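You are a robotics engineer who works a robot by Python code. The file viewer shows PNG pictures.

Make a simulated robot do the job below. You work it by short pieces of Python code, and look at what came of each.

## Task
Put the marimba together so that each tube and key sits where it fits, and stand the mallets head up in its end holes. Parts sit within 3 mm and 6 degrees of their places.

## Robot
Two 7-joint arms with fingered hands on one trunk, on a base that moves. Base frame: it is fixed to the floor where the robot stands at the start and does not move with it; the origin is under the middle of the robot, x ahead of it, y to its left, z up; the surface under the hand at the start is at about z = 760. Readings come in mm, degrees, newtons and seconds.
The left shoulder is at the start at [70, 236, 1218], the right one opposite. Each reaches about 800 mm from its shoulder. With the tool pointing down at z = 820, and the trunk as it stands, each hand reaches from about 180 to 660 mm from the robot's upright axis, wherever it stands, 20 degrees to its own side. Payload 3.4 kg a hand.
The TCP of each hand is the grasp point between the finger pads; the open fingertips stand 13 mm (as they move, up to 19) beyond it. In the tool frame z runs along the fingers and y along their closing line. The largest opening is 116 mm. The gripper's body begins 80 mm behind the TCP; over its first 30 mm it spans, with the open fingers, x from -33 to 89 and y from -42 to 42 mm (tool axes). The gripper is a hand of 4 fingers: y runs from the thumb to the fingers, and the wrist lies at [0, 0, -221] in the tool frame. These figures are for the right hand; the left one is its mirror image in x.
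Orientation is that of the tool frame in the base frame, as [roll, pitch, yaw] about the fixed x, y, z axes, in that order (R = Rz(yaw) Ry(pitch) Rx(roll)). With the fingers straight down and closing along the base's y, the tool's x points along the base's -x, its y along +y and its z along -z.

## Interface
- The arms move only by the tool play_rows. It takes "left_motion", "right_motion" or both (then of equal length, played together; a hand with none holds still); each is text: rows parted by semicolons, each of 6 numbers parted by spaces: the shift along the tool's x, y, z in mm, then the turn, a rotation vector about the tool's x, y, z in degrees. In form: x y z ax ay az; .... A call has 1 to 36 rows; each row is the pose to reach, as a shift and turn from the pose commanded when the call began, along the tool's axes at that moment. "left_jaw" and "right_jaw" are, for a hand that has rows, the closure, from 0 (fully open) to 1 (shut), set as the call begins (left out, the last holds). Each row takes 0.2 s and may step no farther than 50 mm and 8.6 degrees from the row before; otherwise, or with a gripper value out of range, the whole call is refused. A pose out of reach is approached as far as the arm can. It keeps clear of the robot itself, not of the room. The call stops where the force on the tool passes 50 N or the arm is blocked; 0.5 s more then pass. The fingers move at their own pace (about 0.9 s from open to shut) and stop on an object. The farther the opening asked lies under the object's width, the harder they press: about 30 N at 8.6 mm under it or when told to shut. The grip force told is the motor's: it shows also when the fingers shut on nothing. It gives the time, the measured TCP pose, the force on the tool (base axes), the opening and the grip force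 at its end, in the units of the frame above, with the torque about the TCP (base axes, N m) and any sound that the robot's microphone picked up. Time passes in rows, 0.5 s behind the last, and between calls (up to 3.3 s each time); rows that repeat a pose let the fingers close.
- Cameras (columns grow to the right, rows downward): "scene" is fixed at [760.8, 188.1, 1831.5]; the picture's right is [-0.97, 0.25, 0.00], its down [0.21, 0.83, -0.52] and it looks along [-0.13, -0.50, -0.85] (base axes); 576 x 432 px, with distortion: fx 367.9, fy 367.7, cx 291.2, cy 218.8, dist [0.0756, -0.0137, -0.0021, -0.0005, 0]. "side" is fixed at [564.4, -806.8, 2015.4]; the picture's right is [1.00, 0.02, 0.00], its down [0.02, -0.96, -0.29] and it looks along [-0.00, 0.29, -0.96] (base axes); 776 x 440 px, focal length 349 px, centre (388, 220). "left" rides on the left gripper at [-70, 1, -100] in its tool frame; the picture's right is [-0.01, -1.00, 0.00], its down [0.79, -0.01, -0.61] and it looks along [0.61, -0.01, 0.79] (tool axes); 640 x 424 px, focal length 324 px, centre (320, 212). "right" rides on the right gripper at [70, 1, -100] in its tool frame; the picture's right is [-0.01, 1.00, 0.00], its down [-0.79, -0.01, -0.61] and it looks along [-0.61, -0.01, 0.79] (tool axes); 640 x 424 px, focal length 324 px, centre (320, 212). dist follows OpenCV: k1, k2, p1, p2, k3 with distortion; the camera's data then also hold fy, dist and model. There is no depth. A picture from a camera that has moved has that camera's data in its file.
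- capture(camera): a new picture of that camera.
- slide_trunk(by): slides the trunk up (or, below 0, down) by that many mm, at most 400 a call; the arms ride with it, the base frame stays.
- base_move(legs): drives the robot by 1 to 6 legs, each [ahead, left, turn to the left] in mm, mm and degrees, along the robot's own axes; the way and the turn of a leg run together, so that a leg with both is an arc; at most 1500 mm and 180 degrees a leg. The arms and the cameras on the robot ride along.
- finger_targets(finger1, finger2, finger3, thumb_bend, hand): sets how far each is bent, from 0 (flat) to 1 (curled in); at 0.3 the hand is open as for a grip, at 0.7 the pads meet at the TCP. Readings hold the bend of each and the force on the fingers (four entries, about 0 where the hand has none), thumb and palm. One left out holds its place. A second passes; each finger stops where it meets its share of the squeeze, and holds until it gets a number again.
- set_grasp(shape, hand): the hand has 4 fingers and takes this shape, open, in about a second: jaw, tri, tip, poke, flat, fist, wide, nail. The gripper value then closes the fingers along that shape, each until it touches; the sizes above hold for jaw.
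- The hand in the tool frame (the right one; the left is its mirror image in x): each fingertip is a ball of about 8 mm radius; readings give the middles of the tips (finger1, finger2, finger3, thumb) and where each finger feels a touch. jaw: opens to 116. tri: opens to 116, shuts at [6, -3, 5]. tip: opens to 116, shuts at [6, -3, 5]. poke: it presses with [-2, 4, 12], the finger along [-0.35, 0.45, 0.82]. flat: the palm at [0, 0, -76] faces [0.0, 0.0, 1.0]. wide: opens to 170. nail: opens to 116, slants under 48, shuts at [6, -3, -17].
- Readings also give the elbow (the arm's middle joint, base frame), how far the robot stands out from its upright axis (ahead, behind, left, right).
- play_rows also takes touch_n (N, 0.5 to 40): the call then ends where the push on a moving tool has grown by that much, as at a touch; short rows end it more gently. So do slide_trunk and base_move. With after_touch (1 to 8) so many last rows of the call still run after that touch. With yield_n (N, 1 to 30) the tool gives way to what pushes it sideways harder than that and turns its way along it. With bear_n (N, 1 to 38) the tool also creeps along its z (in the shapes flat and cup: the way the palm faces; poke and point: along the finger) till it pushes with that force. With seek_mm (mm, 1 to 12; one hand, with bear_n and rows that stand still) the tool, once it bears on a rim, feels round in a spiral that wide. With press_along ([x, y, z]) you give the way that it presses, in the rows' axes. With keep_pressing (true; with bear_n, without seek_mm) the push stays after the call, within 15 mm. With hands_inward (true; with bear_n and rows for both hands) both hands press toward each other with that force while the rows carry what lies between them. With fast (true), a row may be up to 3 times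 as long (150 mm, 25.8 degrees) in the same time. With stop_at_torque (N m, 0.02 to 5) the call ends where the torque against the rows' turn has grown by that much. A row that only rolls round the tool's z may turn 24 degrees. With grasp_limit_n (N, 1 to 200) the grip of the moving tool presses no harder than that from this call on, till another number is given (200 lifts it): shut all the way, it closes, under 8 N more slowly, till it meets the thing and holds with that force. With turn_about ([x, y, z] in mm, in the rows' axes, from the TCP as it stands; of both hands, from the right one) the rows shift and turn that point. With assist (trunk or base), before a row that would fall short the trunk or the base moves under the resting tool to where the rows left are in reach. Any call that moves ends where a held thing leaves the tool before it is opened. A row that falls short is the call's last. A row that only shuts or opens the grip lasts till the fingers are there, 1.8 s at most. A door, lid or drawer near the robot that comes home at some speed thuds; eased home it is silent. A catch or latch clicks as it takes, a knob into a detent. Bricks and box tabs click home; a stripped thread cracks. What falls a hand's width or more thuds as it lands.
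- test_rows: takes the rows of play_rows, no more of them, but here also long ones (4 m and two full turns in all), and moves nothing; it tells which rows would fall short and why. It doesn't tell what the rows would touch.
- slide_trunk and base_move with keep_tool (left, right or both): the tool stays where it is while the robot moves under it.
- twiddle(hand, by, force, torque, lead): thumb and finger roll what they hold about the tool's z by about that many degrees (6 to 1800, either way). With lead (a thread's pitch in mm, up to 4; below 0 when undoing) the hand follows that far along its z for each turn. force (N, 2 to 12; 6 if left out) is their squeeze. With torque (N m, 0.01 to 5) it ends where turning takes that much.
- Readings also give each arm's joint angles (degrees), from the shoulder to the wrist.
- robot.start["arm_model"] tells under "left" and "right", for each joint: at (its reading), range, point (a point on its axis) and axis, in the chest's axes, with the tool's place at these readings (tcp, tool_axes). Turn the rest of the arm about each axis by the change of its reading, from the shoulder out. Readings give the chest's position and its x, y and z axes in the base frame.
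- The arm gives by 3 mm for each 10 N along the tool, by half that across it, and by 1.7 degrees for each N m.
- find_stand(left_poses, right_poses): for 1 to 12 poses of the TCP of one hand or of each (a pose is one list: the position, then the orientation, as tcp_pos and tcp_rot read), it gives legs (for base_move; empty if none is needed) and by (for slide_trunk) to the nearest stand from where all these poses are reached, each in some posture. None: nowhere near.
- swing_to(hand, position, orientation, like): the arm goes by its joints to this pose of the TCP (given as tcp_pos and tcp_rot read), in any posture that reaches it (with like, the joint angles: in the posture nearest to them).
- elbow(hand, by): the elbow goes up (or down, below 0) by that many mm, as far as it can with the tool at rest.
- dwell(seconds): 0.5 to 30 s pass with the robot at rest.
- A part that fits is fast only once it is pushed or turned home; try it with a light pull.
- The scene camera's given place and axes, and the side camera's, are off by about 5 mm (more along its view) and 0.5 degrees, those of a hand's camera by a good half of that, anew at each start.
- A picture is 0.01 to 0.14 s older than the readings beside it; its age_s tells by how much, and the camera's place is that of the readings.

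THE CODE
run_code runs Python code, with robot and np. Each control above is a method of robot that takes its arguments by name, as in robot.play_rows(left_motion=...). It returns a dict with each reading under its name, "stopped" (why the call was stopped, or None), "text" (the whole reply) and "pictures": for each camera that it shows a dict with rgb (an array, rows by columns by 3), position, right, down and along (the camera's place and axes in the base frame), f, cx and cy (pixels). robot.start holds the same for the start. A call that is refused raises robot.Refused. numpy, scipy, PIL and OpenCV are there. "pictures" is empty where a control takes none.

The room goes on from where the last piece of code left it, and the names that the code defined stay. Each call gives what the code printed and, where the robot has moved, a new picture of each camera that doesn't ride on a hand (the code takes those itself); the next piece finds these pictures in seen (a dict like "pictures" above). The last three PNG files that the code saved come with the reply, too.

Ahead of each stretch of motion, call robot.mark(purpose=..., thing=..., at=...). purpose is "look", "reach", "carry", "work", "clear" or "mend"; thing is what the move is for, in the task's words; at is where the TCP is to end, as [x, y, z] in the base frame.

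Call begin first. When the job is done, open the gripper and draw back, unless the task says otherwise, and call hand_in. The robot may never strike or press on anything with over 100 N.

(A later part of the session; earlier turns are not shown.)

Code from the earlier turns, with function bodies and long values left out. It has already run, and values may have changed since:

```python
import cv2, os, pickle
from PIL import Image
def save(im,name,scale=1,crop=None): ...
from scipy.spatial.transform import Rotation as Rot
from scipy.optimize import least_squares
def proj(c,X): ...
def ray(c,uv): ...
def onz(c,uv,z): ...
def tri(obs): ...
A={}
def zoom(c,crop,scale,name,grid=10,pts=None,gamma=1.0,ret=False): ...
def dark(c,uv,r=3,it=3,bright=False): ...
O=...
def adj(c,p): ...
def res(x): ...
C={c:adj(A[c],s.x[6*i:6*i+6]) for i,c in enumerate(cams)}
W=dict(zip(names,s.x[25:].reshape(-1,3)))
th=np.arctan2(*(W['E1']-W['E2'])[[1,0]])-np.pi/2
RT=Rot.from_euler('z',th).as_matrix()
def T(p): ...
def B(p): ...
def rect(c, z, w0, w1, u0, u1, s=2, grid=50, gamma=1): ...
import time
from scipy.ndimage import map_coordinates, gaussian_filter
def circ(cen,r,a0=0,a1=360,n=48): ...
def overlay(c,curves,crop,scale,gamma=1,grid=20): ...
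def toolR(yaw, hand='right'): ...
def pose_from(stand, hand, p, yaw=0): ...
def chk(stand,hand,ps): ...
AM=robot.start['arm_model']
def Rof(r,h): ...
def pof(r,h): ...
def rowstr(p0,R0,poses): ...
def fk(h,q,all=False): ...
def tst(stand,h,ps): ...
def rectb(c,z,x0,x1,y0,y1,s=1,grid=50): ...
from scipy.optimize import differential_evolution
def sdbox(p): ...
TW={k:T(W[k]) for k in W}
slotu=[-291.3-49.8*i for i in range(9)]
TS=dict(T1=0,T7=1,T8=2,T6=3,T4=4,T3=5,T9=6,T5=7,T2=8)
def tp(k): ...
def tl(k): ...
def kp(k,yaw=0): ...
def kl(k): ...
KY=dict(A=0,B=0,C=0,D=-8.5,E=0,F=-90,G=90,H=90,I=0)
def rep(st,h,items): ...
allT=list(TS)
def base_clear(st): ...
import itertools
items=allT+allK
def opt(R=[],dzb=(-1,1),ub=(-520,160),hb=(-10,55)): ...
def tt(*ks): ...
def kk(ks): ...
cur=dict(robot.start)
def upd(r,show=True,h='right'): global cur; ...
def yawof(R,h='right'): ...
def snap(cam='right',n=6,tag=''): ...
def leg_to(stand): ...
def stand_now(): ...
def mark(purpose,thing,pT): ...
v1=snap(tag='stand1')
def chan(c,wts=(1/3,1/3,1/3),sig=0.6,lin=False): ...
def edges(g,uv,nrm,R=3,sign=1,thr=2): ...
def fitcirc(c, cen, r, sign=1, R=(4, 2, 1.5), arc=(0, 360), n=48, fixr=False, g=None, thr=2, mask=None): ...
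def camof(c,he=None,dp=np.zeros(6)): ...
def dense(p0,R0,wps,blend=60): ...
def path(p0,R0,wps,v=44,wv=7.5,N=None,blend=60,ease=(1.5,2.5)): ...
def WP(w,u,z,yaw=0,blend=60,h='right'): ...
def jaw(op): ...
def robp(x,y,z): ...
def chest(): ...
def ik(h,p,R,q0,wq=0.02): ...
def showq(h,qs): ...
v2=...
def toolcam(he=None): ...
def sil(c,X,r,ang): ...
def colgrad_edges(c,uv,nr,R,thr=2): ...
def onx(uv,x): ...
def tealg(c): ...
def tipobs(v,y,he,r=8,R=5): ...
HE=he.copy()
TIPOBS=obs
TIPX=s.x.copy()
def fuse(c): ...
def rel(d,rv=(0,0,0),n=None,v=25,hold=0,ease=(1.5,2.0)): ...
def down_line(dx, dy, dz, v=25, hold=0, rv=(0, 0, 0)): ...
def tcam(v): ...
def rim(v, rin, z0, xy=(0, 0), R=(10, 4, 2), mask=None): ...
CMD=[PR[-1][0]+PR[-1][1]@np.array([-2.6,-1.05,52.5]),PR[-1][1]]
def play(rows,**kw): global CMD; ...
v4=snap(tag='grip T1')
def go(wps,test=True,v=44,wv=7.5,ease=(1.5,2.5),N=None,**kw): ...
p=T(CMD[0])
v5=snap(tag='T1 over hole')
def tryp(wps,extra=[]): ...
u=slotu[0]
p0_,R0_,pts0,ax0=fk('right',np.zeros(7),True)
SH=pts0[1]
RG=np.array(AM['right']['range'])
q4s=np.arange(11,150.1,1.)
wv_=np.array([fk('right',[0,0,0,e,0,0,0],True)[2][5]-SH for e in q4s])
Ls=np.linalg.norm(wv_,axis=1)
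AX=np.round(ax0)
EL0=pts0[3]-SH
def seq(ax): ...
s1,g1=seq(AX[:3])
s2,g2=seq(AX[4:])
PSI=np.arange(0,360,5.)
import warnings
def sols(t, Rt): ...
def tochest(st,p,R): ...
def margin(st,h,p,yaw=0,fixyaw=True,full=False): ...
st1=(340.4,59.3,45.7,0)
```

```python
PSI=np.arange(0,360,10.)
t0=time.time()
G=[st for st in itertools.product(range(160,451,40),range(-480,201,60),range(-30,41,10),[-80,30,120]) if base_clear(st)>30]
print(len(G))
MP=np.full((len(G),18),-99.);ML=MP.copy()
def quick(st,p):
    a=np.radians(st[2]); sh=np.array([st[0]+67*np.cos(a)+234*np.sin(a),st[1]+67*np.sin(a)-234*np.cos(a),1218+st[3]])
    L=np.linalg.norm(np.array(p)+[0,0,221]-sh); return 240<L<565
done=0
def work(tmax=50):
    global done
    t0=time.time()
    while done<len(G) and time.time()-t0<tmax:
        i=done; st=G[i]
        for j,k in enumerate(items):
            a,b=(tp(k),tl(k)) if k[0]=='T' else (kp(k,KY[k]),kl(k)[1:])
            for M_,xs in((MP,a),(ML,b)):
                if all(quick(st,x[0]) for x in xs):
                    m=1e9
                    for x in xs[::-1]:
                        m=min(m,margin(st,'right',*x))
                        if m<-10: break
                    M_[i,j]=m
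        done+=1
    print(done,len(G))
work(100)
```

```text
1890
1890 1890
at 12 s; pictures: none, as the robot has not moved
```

```python
MB=np.minimum(MP,ML)
for j,k in enumerate(items): i=MB[:,j].argmax(); i2=MP[:,j].argmax(); i3=ML[:,j].argmax(); print(k,G[i],MB[i,j].round(),' pick',G[i2],MP[i2,j].round(),' place',G[i3],ML[i3,j].round())
def best(pk,pl,n=3,hd=None):
    m=np.min([MP[:,items.index(k)] for k in pk]+[ML[:,items.index(k)] for k in pl],0)
    if hd is not None: m=np.where([hd[0]<=g[2]<=hd[1] for g in G],m,-999)
    print('pick',pk,'place',pl,[(G[i],int(m[i])) for i in np.argsort(-m)[:n]])
for thr in [15]:
    ok=MB>thr; seen_=set()
    for i in np.argsort(-ok.sum(1))[:400]:
        key=tuple(k for j,k in enumerate(items) if ok[i,j])
        if not any(set(key)<=set(s_) for s_ in seen_): seen_.add(key); print(G[i],key)
best(['T7'],['T1','T7']); best(['T6','T4','T3'],['T6','T4','T3']); best(['T6','T4','T3','T5'],['T6','T4','T3','T5','T1']);best(['T8','T9','I'],['T8','T9','I']);best(['T8','T9','T6'],['T8','T9','T6','T1'])
best(['E','D','F'],['E','D','F']);best(['E','D','F','A'],['E','D','F','A']);best(['G','H','C','B'],['G','H','C','B'])
```

```text
T1 (160, -480, -30, -80) -99.0  pick (320, 120, 40, -80) 48.0  place (360, 0, -30, 120) 139.0
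T7 (320, 0, -20, 30) 116.0  pick (240, 60, -10, -80) 143.0  place (360, -60, -30, 120) 141.0
T8 (320, -360, -10, -80) 69.0  pick (400, -300, -10, -80) 139.0  place (360, -120, -30, 120) 142.0
T6 (400, -120, -20, -80) 62.0  pick (400, -180, 20, 120) 139.0  place (280, -120, -10, 120) 138.0
T4 (240, 120, 40, -80) -13.0  pick (400, 0, 20, -80) 138.0  place (280, -180, -10, 120) 140.0
T3 (400, 60, -10, -80) -11.0  pick (360, 60, 40, 30) 134.0  place (280, -240, -10, 120) 142.0
T9 (360, -420, -10, -80) 59.0  pick (440, -360, -10, -80) 131.0  place (280, -300, -10, 120) 142.0
T5 (360, 0, -10, 30) 55.0  pick (360, -60, 30, 120) 138.0  place (400, -240, -30, 120) 143.0
T2 (440, 60, 0, -80) -11.0  pick (360, 60, 40, -80) 92.0  place (200, -420, 10, 120) 141.0
A (320, 60, -20, -80) 108.0  pick (240, 120, 20, 30) 139.0  place (240, 60, 0, 120) 159.0
E (160, 180, 10, -80) 29.0  pick (360, 60, 40, -80) 110.0  place (240, 0, 0, 120) 161.0
D (200, 180, 10, -80) 35.0  pick (400, 0, 30, -80) 100.0  place (320, -60, -20, 120) 162.0
G (400, -60, -10, -80) 14.0  pick (400, -120, 30, 30) 107.0  place (320, -120, -20, 120) 161.0
F (240, 60, 0, 30) 44.0  pick (160, 60, 40, 30) 130.0  place (320, -60, -10, 120) 163.0
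H (400, -240, -20, -80) 79.0  pick (400, -180, 20, 30) 161.0  place (400, -60, -20, 120) 160.0
C (400, 60, -10, 120) 66.0  pick (160, 180, 40, 30) 115.0  place (400, -180, -30, 120) 159.0
B (400, 0, -20, -80) 55.0  pick (280, 60, 30, 30) 110.0  place (240, -300, 0, 120) 162.0
I (320, -480, -10, -80) 97.0  pick (440, -420, 0, 30) 158.0  place (320, -360, -20, 120) 163.0
(320, -60, -10, -80) ('T7', 'T6', 'T5', 'A', 'H', 'C', 'B')
(400, -180, -10, 30) ('T7', 'T8', 'T6', 'A', 'H')
(400, -120, -20, -80) ('T8', 'T6', 'T5', 'H', 'B')
(360, -180, -10, -80) ('T7', 'T8', 'T6', 'T5', 'H')
(360, -120, -10, -80) ('T7', 'T8', 'T6', 'H', 'B')
(400, -240, -10, -80) ('T8', 'T6', 'T9', 'H')
(280, -300, 0, -80) ('T8', 'A', 'H', 'I')
(400, -300, -20, -80) ('T8', 'T9', 'H', 'I')
(320, 60, -10, 30) ('T7', 'A', 'F', 'C')
(360, -240, -10, -80) ('T8', 'T6', 'H', 'I')
(360, -300, 0, 30) ('T6', 'T9', 'A', 'H')
(200, 180, 0, -80) ('T7', 'A', 'E')
pick ['T7'] place ['T1', 'T7'] [((320, 60, -20, 120), 115), ((360, 60, -20, 120), 113), ((320, 0, -20, 30), 113)]
pick ['T6', 'T4', 'T3'] place ['T6', 'T4', 'T3'] [((400, 60, -10, -80), -33), ((440, -60, -10, -80), -90), ((320, -360, 30, 30), -99)]
pick ['T6', 'T4', 'T3', 'T5'] place ['T6', 'T4', 'T3', 'T5', 'T1'] [((400, 60, -10, -80), -33), ((280, -420, 0, 30), -99), ((280, -240, -10, -80), -99)]
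pick ['T8', 'T9', 'I'] place ['T8', 'T9', 'I'] [((320, -420, 0, -80), 52), ((360, -300, -10, -80), 39), ((360, -360, -10, -80), 38)]
pick ['T8', 'T9', 'T6'] place ['T8', 'T9', 'T6', 'T1'] [((360, -300, 0, -80), 21), ((320, -300, 0, -80), 16), ((360, -360, 0, -80), 15)]
pick ['E', 'D', 'F'] place ['E', 'D', 'F'] [((240, 120, 0, -80), 13), ((280, 60, 0, -80), -7), ((200, 120, 10, -80), -13)]
pick ['E', 'D', 'F', 'A'] place ['E', 'D', 'F', 'A'] [((240, 120, 0, -80), 13), ((280, 60, 0, -80), -7), ((200, 120, 10, -80), -13)]
pick ['G', 'H', 'C', 'B'] place ['G', 'H', 'C', 'B'] [((400, -180, -10, -80), -52), ((400, 60, -10, -80), -54), ((400, 0, -10, -80), -60)]
at 12 s; pictures: none, as the robot has not moved
```

```python
ZT=764.
def shoulder(st):
    a=np.radians(st[2]); return np.array([st[0]+67*np.cos(a)+234*np.sin(a),st[1]+67*np.sin(a)-234*np.cos(a)])
def emu(st,pts,now=None):
    # test poses (table axes) as if the robot had driven to st with the arm riding along
    now=np.r_[stand_now(),DZ] if now is None else now
    Rd=Rot.from_euler('z',now[2]-st[2],degrees=True).as_matrix(); out=[]
    for w,u,z,yaw in pts:
        q=Rd@(np.array([w-st[0],u-st[1],z-st[3]]))+[now[0],now[1],now[3]]
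        out.append((B(q),toolR(yaw+now[2]-st[2])))
    t=robot.test_rows(right_motion=rowstr(CMD[0],CMD[1],out))['text'].split('\n')[0]
    return 'ok' if 'every row' in t else t[29:].split('; another')[0].split('; with assist')[0].split('; the last')[0].replace(' (1 is at the shoulder)','')
DZ=0
def arcpts(st,a,b,z,ya,yb,rmin=340):
    sh=shoulder(st); da,db=np.array(a[:2])-sh,np.array(b[:2])-sh; out=[]
    for t in (1/3,2/3):
        q=da+(db-da)*t; r_=np.linalg.norm(q); q=q*max(1,min(rmin,max(np.linalg.norm(da),np.linalg.norm(db)))/r_)
        out.append((*(sh+q),z,ya+(yb-ya)*t))
    return out
def tubecycle(st,k,pick=True,place=True):
    p=TW[k]; L=p[2]-ZT; u=slotu[TS[k]]; d=p[:2]-shoulder(st); y=float(np.clip(np.degrees(np.arctan2(d[1],d[0])),-30,30)); zc=980+L
    a=[(p[0],p[1],p[2]+50,y),(p[0],p[1],p[2]-10,y),(p[0],p[1],p[2]+60,y)] if pick else []
    b=[(667,u,zc,0),(667,u,935,0),(667,u,1010,0)] if place else []
    return a+(arcpts(st,p,(667,u),zc,y,0) if pick and place else [])+b
t0=time.time()
for st in [(340,59,46,0),(340,59,46,120),(400,30,15,0),(400,30,15,80),(400,30,5,0),(400,-20,10,60),(380,-20,0,60)]:
    print(st)
    print('   T1 place',emu(st,[(*(shoulder(st)+[350,100]),1100,20),(*(shoulder(st)+[330,-100]),1140,0)]+tubecycle(st,'T1',False)))
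    for k in ['T7','T6','T4','T3','T5','T2']: print('  ',k,emu(st,tubecycle(st,k)))
print(time.time()-t0)
```

```text
(340, 59, 46, 0)
   T1 place row 3, 4, 5 (row 3: joint 2, 6 at its end; short by 141.0 mm and 0.0 degrees
   T7 row 1, 2, 3, 4, 5, 6, 7, 8 (row 1: joint 4, 7 at its end; short by 174.0 mm and 16.0 degrees
   T6 row 4, 5, 6, 7, 8 (row 4: joint 2, 6 at its end; short by 45.0 mm and 3.0 degrees
   T4 row 5, 6, 7, 8 (row 5: joint 2, 6 at its end; short by 90.0 mm and 1.0 degrees
   T3 row 5, 6, 7, 8 (row 5: joint 2, 6 at its end; short by 96.0 mm and 0.0 degrees
   T5 row 4, 5, 6, 7, 8 (row 4: joint 1, 6 at its end; short by 68.0 mm and 3.0 degrees; no clear posture reaches the last pose from here; it does with the base -100.0 mm ahead and 0.0 to the left; it does with the tool turned by [-14.0, 5.0, 0.0] degrees about the base axes
   T2 row 5, 6, 7, 8 (row 5: joint 2, 6 at its end; short by 140.0 mm and 4.0 degrees; no clear posture reaches the last pose from here; it does with the base -141.0 mm ahead and -141.0 to the left; it does with the tool turned by [-28.0, 10.0, 0.0] degrees about the base axes
(340, 59, 46, 120)
   T1 place row 3 (row 3: joint 1, 6 at its end; short by 65.0 mm and 0.0 degrees
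   T7 row 1, 2, 3, 4, 5, 6, 7, 8 (row 1: joint 4, 7 at its end; short by 139.0 mm and 13.0 degrees
   T6 ok
   T4 ok
   T3 ok
   T5 row 6, 7, 8 (row 6: joint 3 at its end; short by 17.0 mm and 1.0 degrees; no clear posture reaches the last pose from here; it does with the base -71.0 mm ahead and -71.0 to the left; it does with the tool turned by [-28.0, 10.0, 0.0] degrees about the base axes
   T2 row 6, 7, 8 (row 6: joint 3 at its end; short by 73.0 mm and 2.0 degrees; no clear posture reaches the last pose from here; it does with the base -141.0 mm ahead and -141.0 to the left
(400, 30, 15, 0)
   T1 place row 3, 4, 5 (row 3: joint 4 at its end; short by 13.0 mm and 0.0 degrees
   T7 row 1, 2, 3, 4, 5, 6, 7, 8 (row 1: joint 4 at its end; short by 76.0 mm and 5.0 degrees
   T6 row 7, 8 (row 7: joint 2, 6 at its end; short by 89.0 mm and 0.0 degrees
   T4 ok
   T3 ok
   T5 ok
   T2 ok
(400, 30, 15, 80)
   T1 place row 3, 4, 5 (row 3: joint 4 at its end; short by 65.0 mm and 0.0 degrees
   T7 row 1, 2, 3, 4, 5, 6, 7, 8 (row 1: joint 4 at its end; short by 50.0 mm and 3.0 degrees
   T6 ok
   T4 ok
   T3 ok
   T5 ok
   T2 row 2 (row 2: the arm is stretched; short by 36.0 mm and 0.0 degrees
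(400, 30, 5, 0)
   T1 place row 4, 5 (row 4: joint 4 at its end; short by 191.0 mm and 0.0 degrees
   T7 row 1, 2, 3, 4, 5, 6, 7, 8 (row 1: joint 4 at its end; short by 34.0 mm and 3.0 degrees
   T6 ok
   T4 ok
   T3 ok
   T5 ok
   T2 row 1, 2, 3 (row 1: the arm would meet the robot's body; short by 38.0 mm and 3.0 degrees
(400, -20, 10, 60)
   T1 place row 3, 4, 5 (row 3: joint 4 at its end; short by 57.0 mm and 0.0 degrees
   T7 row 4, 5, 6, 7, 8 (row 4: joint 4 at its end; short by 154.0 mm and 8.0 degrees
   T6 ok
   T4 ok
   T3 ok
   T5 ok
   T2 row 1, 2, 3 (row 1: the arm is stretched; short by 82.0 mm and 6.0 degrees
(380, -20, 0, 60)
   T1 place row 4, 5 (row 4: joint 4 at its end; short by 203.0 mm and 0.0 degrees
   T7 row 7 (row 7: joint 4 at its end; short by 169.0 mm and 0.0 degrees
   T6 ok
   T4 ok
   T3 row 2 (row 2: the arm is stretched; short by 5.0 mm and 0.0 degrees
   T5 ok
   T2 row 1, 2, 3, 4 (row 1: the arm is stretched; short by 169.0 mm and 14.0 degrees
46.07497835159302
at 12 s; pictures: scene, side
```

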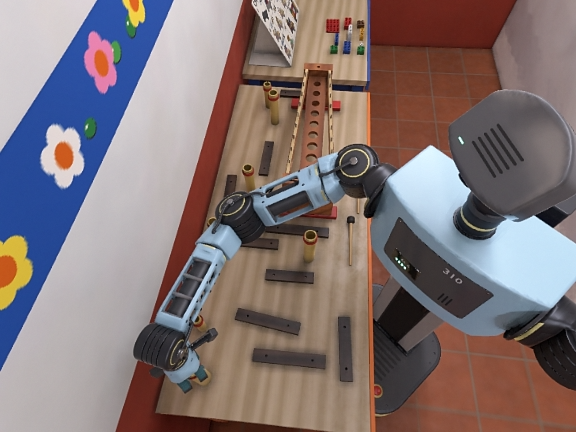

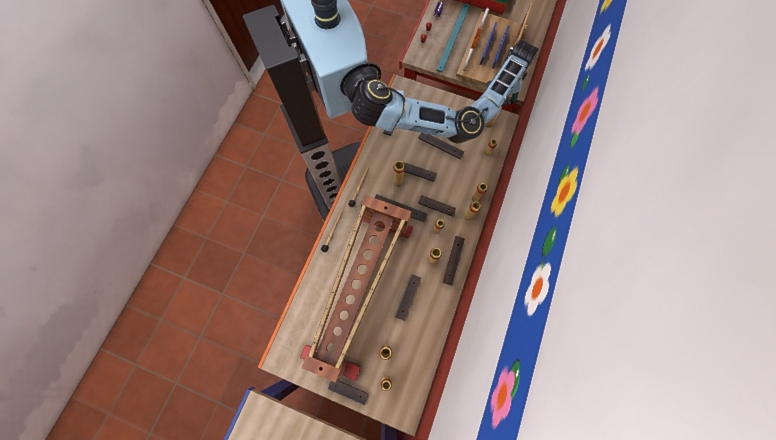

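```python
def opt(R=[],dzb=(-1,1),ub=(-520,160),hb=(-25,30),wb=(150,450)):
    f=lambda x:-min([margin(x,'right',*a) for a in R]+[(base_clear(x)-25)*3])
    s=differential_evolution(f,[wb,ub,hb,dzb],seed=1,popsize=8,maxiter=18,tol=.02,polish=False)
    return tuple(np.round(s.x).astype(int).tolist()),round(-s.fun)
for R in [tl('T1')+tt('T8','T9','T6'),tl('T1')+tt('T8','T9')]:
    st,m=opt(R,ub=(-450,-150),wb=(280,420)); print(st,m); rep(st,'right',allT+['I','H','G'])
    print('   T1 place',emu(st,[(*(shoulder(st)+[400,100]),1140,10)]+tubecycle(st,'T1',False)+tubecycle(st,'T8')))
    print('   T9,T6',emu(st,tubecycle(st,'T9')+tubecycle(st,'T6')))
```

```text
(372, -243, -6, 0) 28
(372, -243, -6, 0) right T1 -384/28 | T7 -5/11 | T8 101/28 | T6 52/38 | T4 -112/35 | T3 -165/41 | T9 26/34 | T5 9/-24 | T2 -306/-57 | I 32/-56 | H 77/34 | G -57/31
   T1 place ok
   T9,T6 ok
(281, -387, 4, 0) 28
(281, -387, 4, 0) right T1 -524/31 | T7 -76/30 | T8 82/28 | T6 -51/19 | T4 -233/35 | T3 -292/49 | T9 28/80 | T5 -108/74 | T2 -441/48 | I 65/71 | H 9/46 | G -155/28
   T1 place ok
   T9,T6 row 9, 10, 11 (row 9: the arm is stretched; short by 17.0 mm and 1.0 degrees
at 12 s; pictures: scene, side
```

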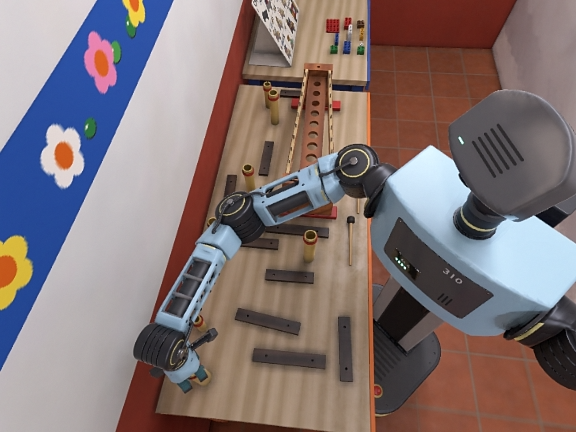

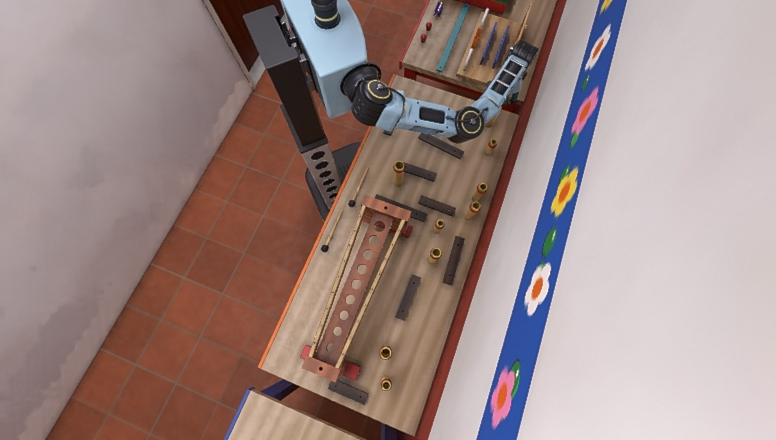

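```python
stD=(365,-245,-5,0); sn=stand_now()
def ride(st,pT,yaw):
    # the pose now that becomes (pT, yaw) once the robot stands at st
    sn=stand_now(); Rd=Rot.from_euler('z',sn[2]-st[2],degrees=True).as_matrix()
    q=Rd@(np.array([pT[0]-st[0],pT[1]-st[1],pT[2]]))+[sn[0],sn[1],0]; return q,yaw+sn[2]-st[2]
def drive(st,**kw):
    global CMD
    x0,y0,h0=cur['robot x, y, heading']; off=CMD[0]-pof(cur,'right')
    r=upd(robot.base_move(legs=[leg_to(st)],**kw)); CMD=[pof(r,'right'),Rof(r,'right')]; print('stand',stand_now()); return r
q,y=ride(stD,(675,slotu[0],1155),0); print(q,y)
mark('carry','largest tube',[667,slotu[0],936])
r=go([WP(p[0],p[1],p[2]+90,40,60),WP(760,280,1150,46,100),WP(*q,y)])
if r is not None:
    print(cur['right_finger forces'])
    drive(stD)
    v5=snap(tag='T1 high over hole'); save(v5['rgb'],'a.png',2)
    print(cur['right_fingertips'],cur['right_finger forces'],cur['right_elbow'])
```

```text
[ 572.56  269.95 1155.  ] 50.71546871471136
t 15.0 stop: None | tcp(T) [ 569.62  268.18 1156.9 ] yaw 50.72 tilt [0.28 0.03] | F [-1.23 -0.12  0.1 ] open 12.7 grip 15.0 | q [130  23 -96 114 -52  86 173] 
   read - commanded [-2.94 -1.77  1.9 ] [ 0.03 -0.28 -0.  ]
[17.9, 14.5, 17.1, 0.0, 14.1, 0.1]
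t 18.1 stop: None | tcp(T) [ 679.37 -294.48 1156.4 ] yaw 0.12 tilt [ 0.1 -0.1] | F [ 0.63  0.33 -0.4 ] open 12.8 grip 15.1 | q [130  23 -96 114 -52  86 173] 
stand [ 370.32 -257.04   -4.78]
[[19.3, 13.6, 3.1], [-19.1, 15.6, 4.3], [-18.5, -12.1, 4.4], [21.0, -11.1, 4.0]] [18.1, 14.5, 19.0, 0.0, 15.5, 0.1] [379.2, -764.2, 1382.9]
at 18 s; pictures: scene, side, a.png
```

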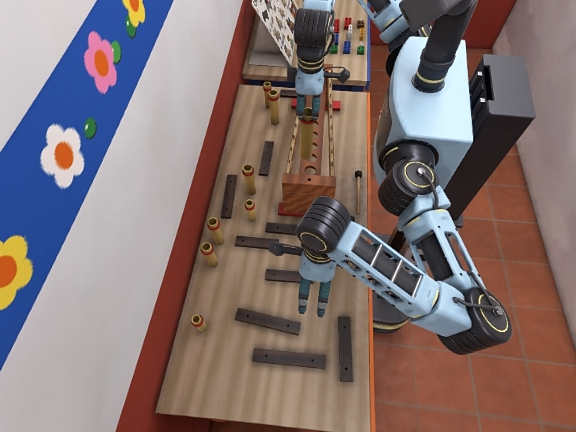

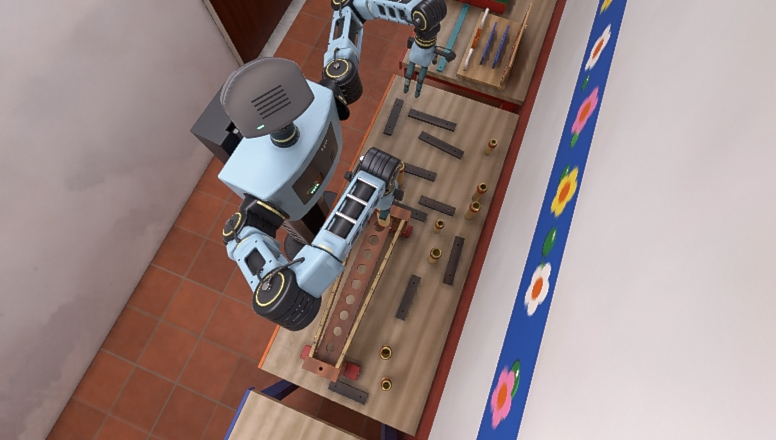

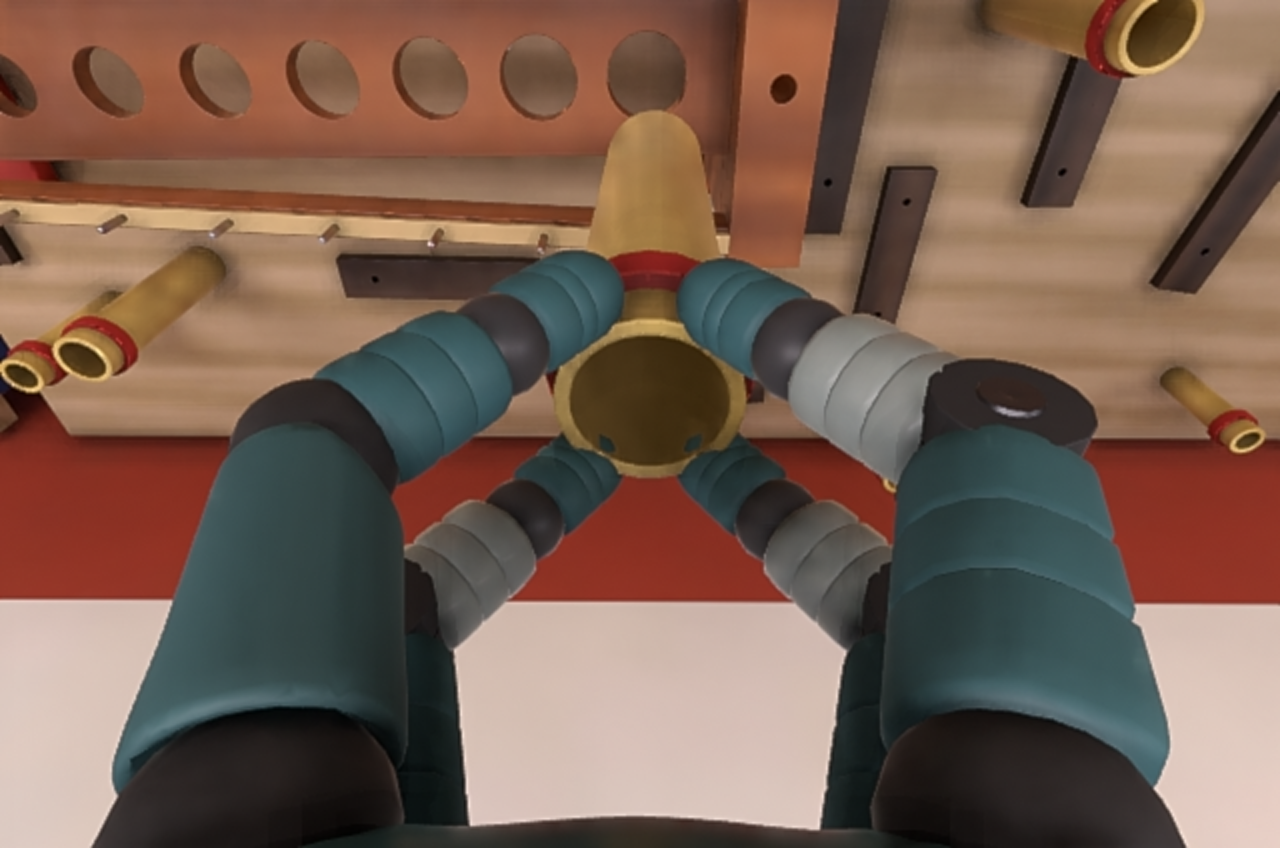

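```python
def wcam(v):
    p2,R2,Rm=fuse(v); o=dict(v); o['tp']=(v['tp']+p2)/2; o['tR']=Rm; return camof(o)
c=wcam(v5); print(T(v5['tp']),T(fuse(v5)[0]))
hr=lambda i:18.6-0.75*i
gw=chan(c,(1,0,-1)); 
for i in range(6):
    f=fitcirc(c,W['H%d'%(i+1)],hr(i),sign=1,R=(5,2,1.5),g=gw,arc=(0,360) if i else (th*57.3+50,th*57.3+310))
    print(i+1,T(f['cen']),round(f['r'],2),f['n'],round(f['rms'],2))
a=overlay(c,[circ(W['H%d'%(i+1)],hr(i),n=24) for i in range(7)]+[np.array([W[k] for k in W])],(180,0,440,140),6)
b=overlay(c,[circ(W['H%d'%(i+1)],hr(i),n=24) for i in range(7)]+[np.array([W[k] for k in W])],(0,0,260,140),6)
Image.fromarray(np.vstack([a,b])).save('a.png')
```

```text
[ 679.37 -294.48 1156.4 ] [ 679.09 -294.52 1155.63]
1 [ 663.23 -292.76  920.28] 18.13 47 0.07
2 [ 663.41 -342.53  920.5 ] 17.58 48 0.14
3 [ 663.74 -392.51  920.42] 16.98 45 0.11
4 [ 663.99 -442.53  920.04] 16.34 43 0.06
5 [ 664.14 -492.52  920.12] 15.59 46 0.13
6 [ 664.16 -542.62  919.92] 14.86 48 0.1
at 18 s; pictures: a.png
```

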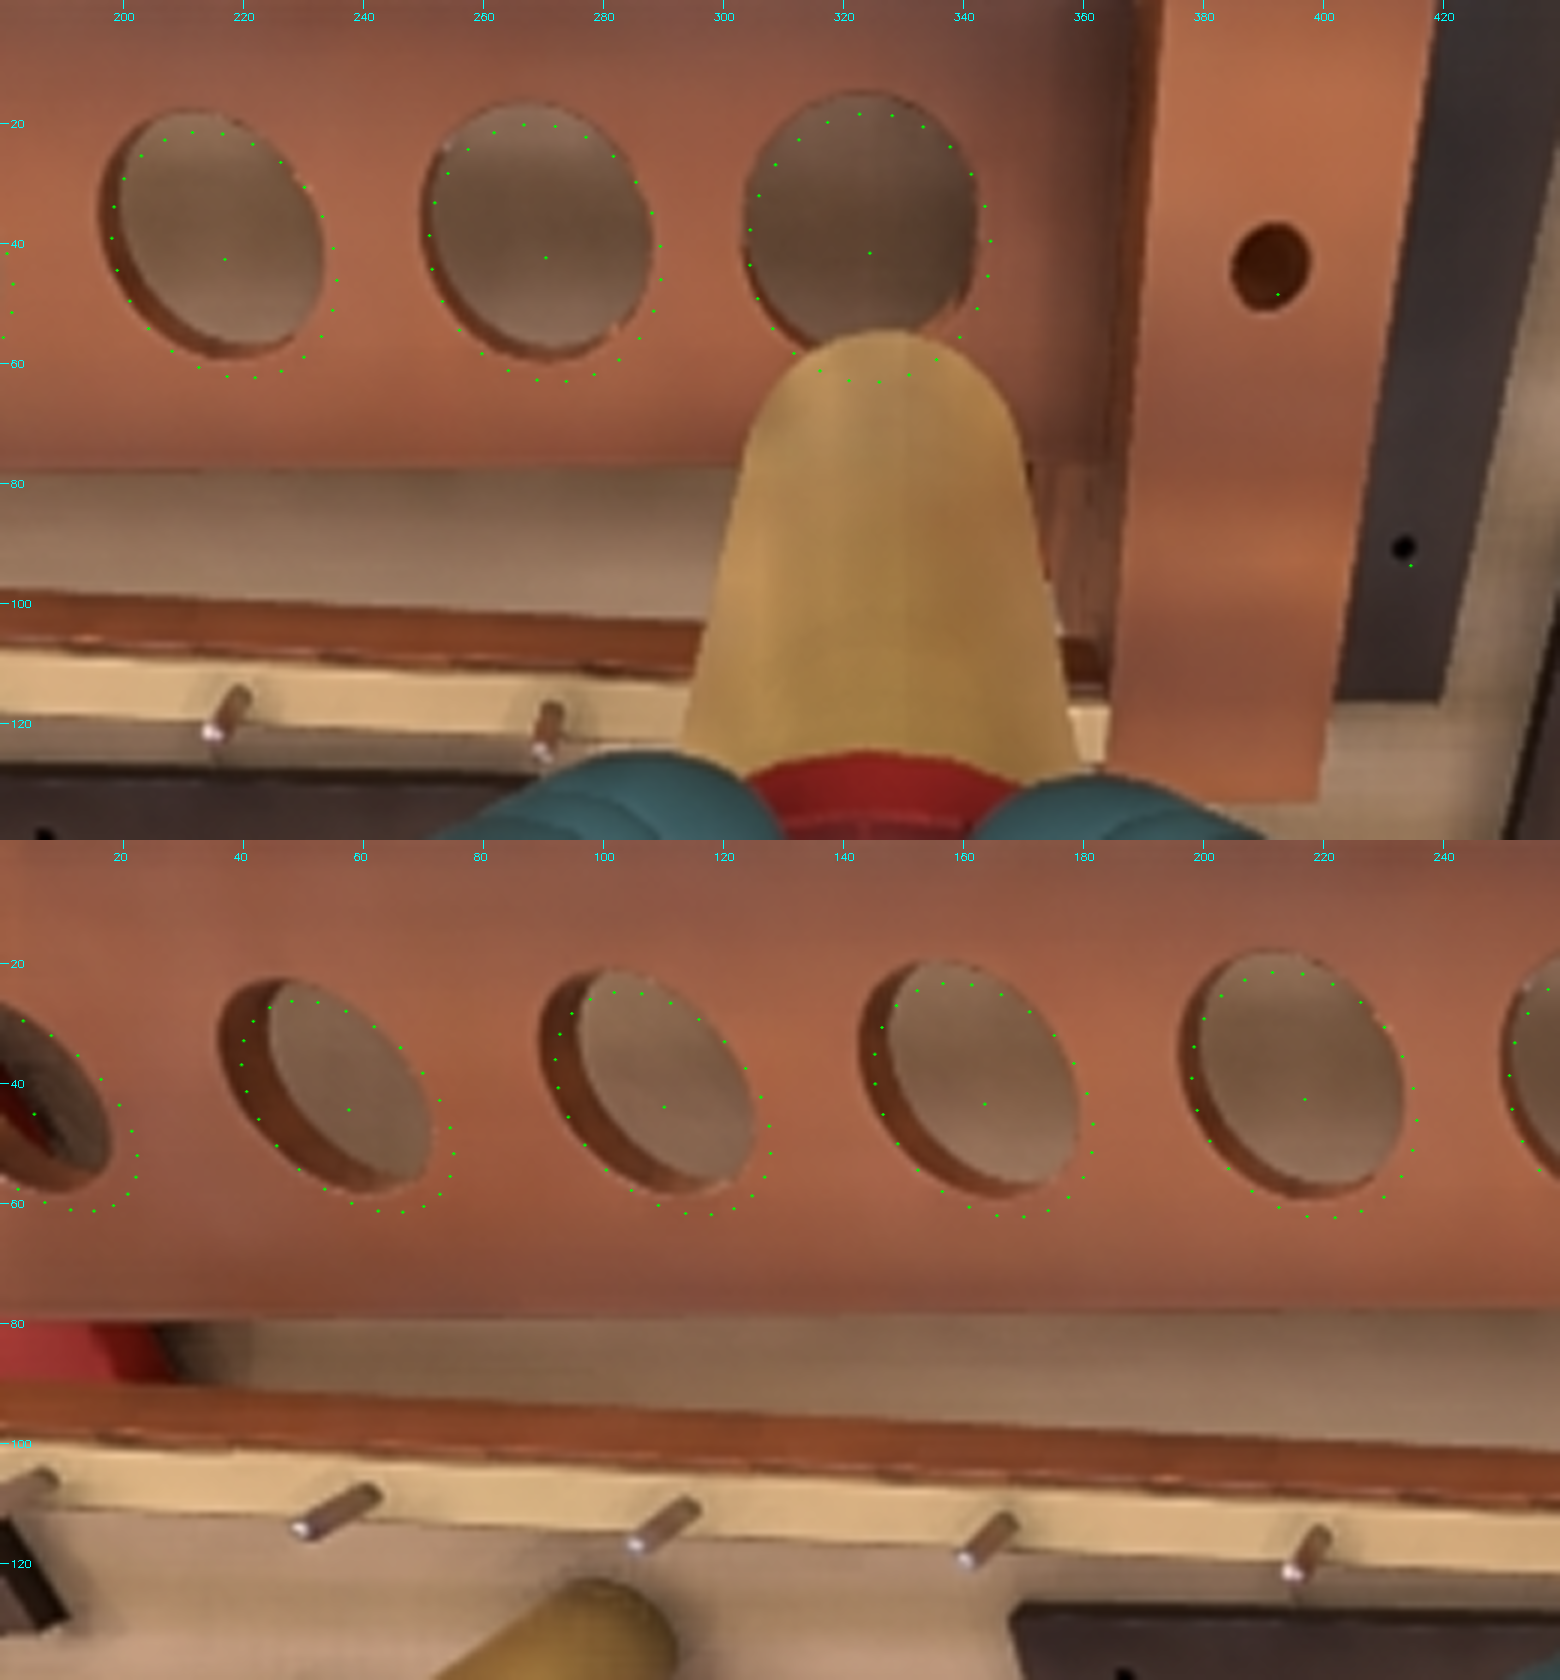

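```python
rin={k:14.72-0.745*TS[k] for k in TS}
def fingermask(v):
    a=gaussian_filter(v['rgb'].astype(float),(1,1,0)); m=((a[...,2]>a[...,0]+8)&(a[...,1]>a[...,0]+8)).astype(np.uint8)
    return cv2.dilate(m,np.ones((7,7),np.uint8))>0
def inimg(c,uv,m=3):
    H_,W_=c['rgb'].shape[:2]; return m<uv[0]<W_-m and m<uv[1]<H_-m
def meas(c,k,X,R=(4,2,1.5)):
    # pixel place of a map point in this picture, or None
    uv=proj(c,X)
    if (X-c['position'])@c['along']<30 or not inimg(c,uv): return None
    pxmm=c['f']/np.linalg.norm(X-c['position'])
    if k[0]=='K':
        r=2.6*pxmm*1.15+1.6
        if not inimg(c,uv,r+4): return None
        n=dark(c,uv,r=r+1,it=4); n=dark(c,n,r=r,it=3); g=c['rgb'].astype(float).mean(2)
        ring=map_coordinates(g,(n[::-1,None]+(r+.5)*np.array([np.sin(np.arange(12)*.524),np.cos(np.arange(12)*.524)])),order=1)
        mid=map_coordinates(g,n[::-1,None],order=1)[0]
        return n if mid<.6*np.median(ring) and ring.std()<9 and np.median(ring)<110 else None
    if k[0]=='T': r0=rin[k]; g=chan(c)
    elif k[0]=='H': r0=18.35-.7*(int(k[1])-1); g=chan(c,(1.3,-.3,0))
    elif k[0]=='E': r0=5.3; g=chan(c,(1,0,0))
    else: return None
    try: f=fitcirc(c,X,r0,g=g,R=R,thr=3)
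    except Exception: return None
    if f is None or f['n']<30 or f['rms']>.22 or abs(f['r']-r0)>.9: return None
    return f['uv']
OBS={}   # view -> {point: pixel}
for cn in ['scene','side','left']: OBS[cn]={k:np.array(O[k][cn],float) for k in O if cn in O[k]}
HV={'v0':A['right'],'v1':v1,'v2':v2,'v5':v5}
OBS['v0']={k:np.array(O[k]['right'],float) for k in O if 'right' in O[k]}
for vn,cc in [('scene',C['scene']),('side',C['side']),('v0',C['right'])]:
    for k in list(OBS[vn]):
        if k[0] in 'TH':
            m=meas(cc,k,W[k],R=(1.5,1.2))
            if m is not None and np.hypot(*(m-OBS[vn][k]))<.8: OBS[vn][k]=m
def shifted(v,d):
    o=wcam(v); o['position']=o['position']+B(d); return o
GONE=set()
def observe(c,skip=(),R=(4,2,1.5),gate=2.5):
    o={}
    for k in W:
        if k in GONE or k in skip or k[:2] in GONE: continue
        m=meas(c,k,W[k],R)
        if m is not None and np.hypot(*(m-proj(c,W[k])))<gate: o[k]=m
    return o
OBS['v1']=observe(wcam(v1),gate=4); OBS['v2']=observe(wcam(v2),gate=5,R=(6,3,2)); GONE.add('T1')
OBS['v5']=observe(shifted(v5,[3,1.5,0]),gate=3)
for k in ['v1','v2','v5']: print(k,list(OBS[k]))
def runBA(show=True):
    global W,HE,C,DP,TW,FR
    fixed=['scene','side','left']; hv=[k for k in HV if OBS.get(k)]
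    cnt={}
    for vn in fixed+hv:
        for k in OBS[vn]: cnt[k]=cnt.get(k,0)+1
    free=[k for k in W if k[0]!='H' and k in cnt and (cnt[k]>1 or k[0]=='K')]
    base={}
    for k in hv:
        p2,R2,Rm=fuse(HV[k]); base[k]=dict(HV[k],tp=(HV[k]['tp']+p2)/2,tR=Rm)
    nf=18+6+3+6*len(hv)
    def unpack(x):
        cams={cn:adj(A[cn],x[6*i:6*i+6]) for i,cn in enumerate(fixed)}; he=x[18:24]
        for i,k in enumerate(hv): cams[k]=camof(base[k],he,x[27+6*i:33+6*i])
        fr=x[nf:nf+6]; pts=dict(zip(free,x[nf+6:].reshape(-1,3)))
        for i in range(9): pts['H%d'%(i+1)]=B([fr[0]+np.radians(fr[3])*-(4-i)*fr[4],fr[1]+(4-i)*fr[4],fr[2]])
        return cams,pts,he,fr
    def f(x,det=False):
        cams,pts,he,fr=unpack(x); r=[]; dd={}
        for vn in fixed+hv:
            ks=[k for k in OBS[vn] if k in pts]
            e=proj(cams[vn],np.array([pts[k] for k in ks]))-np.array([OBS[vn][k] for k in ks]); dd[vn]=dict(zip(ks,e))
            r.append((e/np.array([[.6 if k[0]=='M' else .2] for k in ks])).ravel())
        if det: return dd
        r.append([(pts[k][2]-fr[5])/.2 for k in free if k[0]=='K'])
        for i,s_ in enumerate([1,1,.55]): r+=[x[6*i:6*i+3]/(5*s_),x[6*i+3:6*i+6]/(.4*s_)]
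        r+=[he[:3]/2.5,he[3:]/.25,(x[24:27]-TIPX[6:9])/.5]
        tc=toolcam(he)
        for i,(X,ang,e,nr) in enumerate(TIPOBS):
            r.append(((proj(tc,sil(tc,X+[0,np.sign(X[1])*x[25+i//4],0],x[24],ang[::3]))-e[::3])*nr[::3]).sum(1)/1.5)
        for i in range(len(hv)): r+=[x[27+6*i:30+6*i]/.9,x[30+6*i:33+6*i]/.09]
        return np.concatenate([np.ravel(a) for a in r])
    x0=np.r_[np.zeros(18),HE,TIPX[6:9],np.zeros(6*len(hv)),FR,np.array([W[k] for k in free]).ravel()]
    s=least_squares(f,x0,loss='soft_l1',f_scale=2,x_scale='jac',max_nfev=25)
    cams,pts,HE,FR=unpack(s.x); W.update(pts); TW={k:T(W[k]) for k in W}; C.update(cams); DP={k:s.x[27+6*i:33+6*i] for i,k in enumerate(hv)}
    if show:
        print('cost',s.cost,'HE',HE,'frame',FR); print(s.x[:18].reshape(3,6))
        for k in hv: print(k,T(DP[k][:3]),T(DP[k][3:]))
        for vn,d in f(s.x,True).items(): print(vn,'rms %.2f'%np.sqrt(np.mean(np.array(list(d.values()))**2)),{k:e for k,e in d.items() if np.hypot(*e)>.5})
FR=np.array([666.7,-491,920,0,49.9,773.8])
t0=time.time(); runBA(); print(time.time()-t0)
for k in sorted(TW): print(k,TW[k],end='; ')
```

```text
v1 ['KD1', 'KD2', 'KE1', 'KE2', 'T1', 'T2', 'T3', 'T4']
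v2 ['T1']
v5 ['KA1', 'KB2', 'KC1', 'KD1', 'KH1', 'E1', 'T2', 'T7', 'T8', 'T9', 'H1', 'H2', 'H3', 'H4', 'H5', 'H6']
cost 38.42533263694442 HE [ 1.08  0.21  2.37  0.12 -0.28  0.05] frame [ 665.8  -491.82  919.03    0.08   49.97  771.65]
[[ 1.83  4.3   4.89  0.35 -0.5  -0.05]
 [ 0.87 -1.34  2.85 -0.04  0.06  0.11]
 [-4.11  0.63  0.37  0.03  0.2  -0.16]]
v0 [-0.16  0.06 -0.1 ] [-0.09 -0.08  0.05]
v1 [-0.17  0.02  0.12] [ 0.02 -0.01 -0.02]
v2 [-0.12 -0.57 -0.22] [-0.01  0.   -0.  ]
v5 [ 0.86  0.46 -0.08] [ 0.08  0.02 -0.04]
scene rms 0.13 {}
side rms 0.13 {'M1': array([0.43, 0.28])}
left rms 0.08 {}
v0 rms 0.11 {}
v1 rms 0.05 {}
v2 rms 0.01 {}
v5 rms 0.05 {}
9.598108768463135
E1 [ 665.74 -233.92  947.33]; E2 [ 665.8  -750.53  945.83]; H1 [ 665.5  -291.94  919.03]; H2 [ 665.58 -341.91  919.03]; H3 [ 665.65 -391.88  919.03]; H4 [ 665.72 -441.85  919.03]; H5 [ 665.8  -491.82  919.03]; H6 [ 665.87 -541.79  919.03]; H7 [ 665.95 -591.76  919.03]; H8 [ 666.02 -641.73  919.03]; H9 [ 666.09 -691.7   919.03]; KA1 [ 760.21 -159.79  771.63]; KA2 [ 628.31 -156.54  771.65]; KB1 [ 868.33 -101.27  771.63]; KB2 [774.79 -99.27 771.66]; KC1 [753.99   7.39 771.64]; KC2 [655.16   6.66 771.68]; KD1 [814.81 141.27 771.66]; KD2 [695.29 159.66 771.66]; KE1 [747.36 245.13 771.65]; KE2 [620.76 246.09 771.63]; KF1 [534.51 148.95 771.65]; KF2 [529.28 258.69 771.65]; KG1 [ 947.76 -334.07  771.63]; KG2 [ 942.36 -218.33  771.63]; KH1 [ 833.56 -510.08  771.64]; KH2 [ 836.68 -405.42  771.61]; KI1 [ 797.87 -812.04  771.7 ]; KI2 [ 710.54 -810.76  771.65]; M1 [ 518.23 -208.74  773.89]; M2 [ 492.74 -403.87  774.95]; T1 [906.42 312.48 925.32]; T2 [937.93 183.45 853.11]; T3 [948.7  -17.81 879.28]; T4 [944.01 -97.39 889.25]; T5 [ 850.9  -191.28  862.53]; T6 [ 868.97 -302.58  898.48]; T7 [649.95 -61.97 915.7 ]; T8 [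 823.84 -647.62  907.36]; T9 [ 858.85 -734.52  871.65];
at 18 s; pictures: none, as the robot has not moved
```

```python
ZT=762.
def yellow(c):
    a=c['rgb'].astype(float)+5; return gaussian_filter((a[...,1]-a[...,2])/(a[...,1]+a[...,2])*300,.6)
def tube_outline(c,top,foot,r,s0=.3):
    ax=(foot-top)/np.linalg.norm(foot-top); d=c['position']-foot; dp=d-(d@ax)*ax; e1=dp/np.linalg.norm(dp); e2=np.cross(ax,e1)
    a0=np.arccos(r/np.linalg.norm(dp)); an=np.linspace(-a0,a0,25)[1:-1]
    arc=foot+r*(np.cos(an)[:,None]*e1+np.sin(an)[:,None]*e2)
    sides=[(top+(foot-top)*s_)+r*(np.cos(a0)*e1+sg*np.sin(a0)*e2) for sg in(1,-1) for s_ in np.linspace(s0,.95,14)]
    return np.vstack([arc,sides])
def held_tube(v,k,z0=-1,y0=1.5,show=None,L=None,foot0=None):
    c=tcam(v); L=(TW[k][2]-ZT) if L is None else L
    top,f=rim(v,rin[k],z0,(0,y0),R=(7,3,2))
    g=yellow(v); x=np.r_[top[:2] if foot0 is None else foot0,rin[k]+3,0]
    ft=lambda x:np.array([x[0],x[1],top[2]+L])
    for Rr in (8,3,2):
        F=lambda x,dr=0:proj(c,tube_outline(c,top,ft(x),x[2]+dr))
        uv=F(x); nr=F(x,.1)-uv; nr/=np.linalg.norm(nr,axis=1)[:,None]
        e,ok,b=edges(g,uv,nr,Rr,-1,3)
        s=least_squares(lambda x:np.r_[((F(x)-e)*nr).sum(1)[ok],x[3],(x[2]-rin[k]-3)/.3],x,loss='cauchy',f_scale=.3); x=s.x
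    print('top',top,'foot',ft(x),'r %.2f n %d res %.2f'%(x[2],ok.sum(),np.median(np.abs(s.fun))))
    if show:
        Image.fromarray(overlay(c,[tube_outline(c,top,ft(x),x[2]),circ(top,rin[k])],(260,0,400,250),5)).save(show); print(s.fun[:23])
    return top,ft(x),x[2]
top,foot,rt=held_tube(v5,'T1',show='a.png')
c5=C['v5']; R5=np.array([c5['right'],c5['down'],c5['along']]).T@np.array([toolcam()[k] for k in('right','down','along')]); p5=c5['position']-R5@toolcam()['position']
print('tcp',T(p5),'foot',T(p5+R5@foot),'top',T(p5+R5@top))
```

```text
top [ 0.97  1.74 -1.14] foot [ -1.48   4.95 162.17] r 18.85 n 39 res 0.12
[-0.09  0.    0.29  0.18 -0.19 -0.11 -0.91 -0.03  0.02  0.24 -0.03 -0.09 -0.25  0.01  0.03  0.09  0.05  0.12  0.03 -0.02 -0.05 -0.17 -0.12]
tcp [ 680.09 -294.04 1155.94] foot [ 681.8  -289.26  993.76] top [ 679.11 -292.3  1157.08]
at 18 s; pictures: a.png
```

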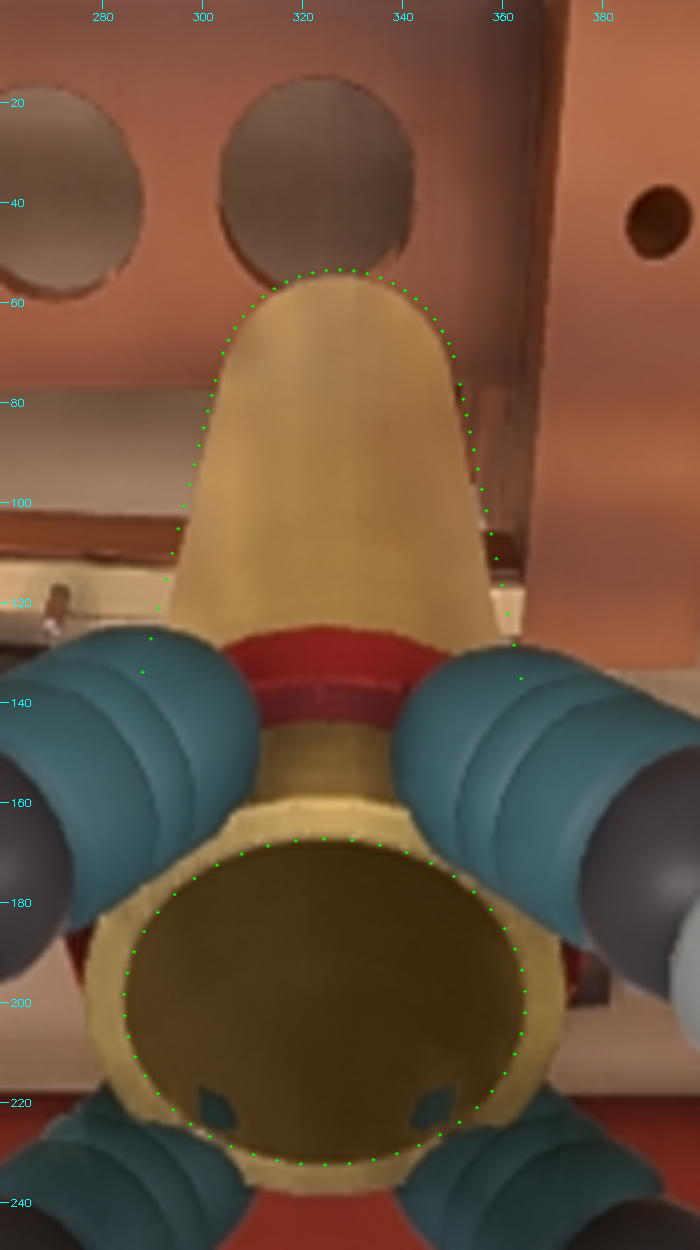

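```python
def yellow(c): return chan(c,(-.3,1.3,-1),.6)
top,foot,rt=held_tube(v5,'T1')
def pose_of_cam(c):
    tc=toolcam(); R=np.array([c['right'],c['down'],c['along']]).T@np.array([tc[k] for k in('right','down','along')]); return c['position']-R@tc['position'],R
def upright(top,foot,yaw):
    R=toolR(yaw); a=R@(foot-top); a/=np.linalg.norm(a); w=np.cross(a,[0,0,-1.])
    return Rot.from_rotvec(w/np.linalg.norm(w)*np.arcsin(np.linalg.norm(w))).as_matrix()@R
def locate(v,skip=(),extra=None,show=True,name=None,d0=None):
    # pose of the hand on the map: readings as prior, seen map points as data
    p2,R2,Rm=fuse(v); base=dict(v,tp=(v['tp']+p2)/2,tR=Rm); x=np.zeros(6)
    if d0 is not None: x[:3]=B(d0)
    for it,(R_,gate) in enumerate([((5,2,1.5),5),((2,1.5),1.5)]):
        o=observe(camof(base,None,x),skip,R_,gate)
        if extra: o.update(extra)
        ks=list(o)
        if not ks: print('   no map points seen'); break
        Xs=np.array([W[k] for k in ks]); U=np.array([o[k] for k in ks]); sg=np.array([[.2 if k[0] in 'HP' else .35] for k in ks])
        s=least_squares(lambda x:np.r_[((proj(camof(base,None,x),Xs)-U)/sg).ravel(),x[:3]/.9,x[3:]/.1],x,loss='cauchy',f_scale=2); x=s.x
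    c=camof(base,None,x); p,R=pose_of_cam(c)
    if name: HV[name]=v; OBS[name]=o
    if show and ks:
        e=proj(c,Xs)-U; print('   located',T(p),'vs readings',T(x[:3]),T(x[3:]),ks,'rms %.2f'%np.sqrt((e**2).mean()))
    return p,R,c
CMD=list(pose_of_cam(C['v5']))
Rt=upright(top,foot,8); pt=W['H1']+[0,0,6]-Rt@foot
r=go([(pt+[0,0,30],Rt,20),(pt,Rt)],v=25)
v6=snap(tag='T1 just over hole')
top,foot,rt=held_tube(v6,'T1',show='a.png',foot0=foot[:2]); p6,R6,c6=locate(v6,skip=['H1'],name='v6')
print('foot - hole',T(p6+R6@foot-W['H1']),'top - hole',T(p6+R6@top-W['H1']))
save(v6['rgb'],'b.png',2)
```

```text
top [ 0.97  1.74 -1.14] foot [ -1.39   4.99 162.17] r 17.91 n 43 res 0.12
t 19.6 stop: None | tcp(T) [ 665.91 -292.5  1087.7 ] yaw 7.92 tilt [-0.63 -1.3 ] | F [ 1.22  0.44 -1.2 ] open 12.6 grip 15.1 | q [ 124   22 -100  122  -60   78  171] 
   read - commanded [-0.78  1.05  0.43] [-0.06 -0.03 -0.08]
top [ 0.43  1.48 -0.54] foot [  0.07   3.29 162.78] r 18.05 n 47 res 0.13
[ 0.41 -0.17 -0.2   0.09  0.13  0.03 -0.14  0.09 -0.02 -0.1   0.26  0.25 -0.02 -0.04 -0.06  0.16  0.11  0.04  0.09  0.14 -0.22 -0.31 -0.18]
   located [ 666.15 -292.62 1087.05] vs readings [ 0.46  0.53 -0.06] [-0.    0.04  0.05] ['KB2', 'KC1', 'KD1', 'E1', 'T2', 'T7', 'H2', 'H3', 'H4', 'H5'] rms 0.10
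foot - hole [-1.91 -1.08  5.23] top - hole [  0.02   0.74 168.54]
at 20 s; pictures: scene, side, a.png, b.png
```

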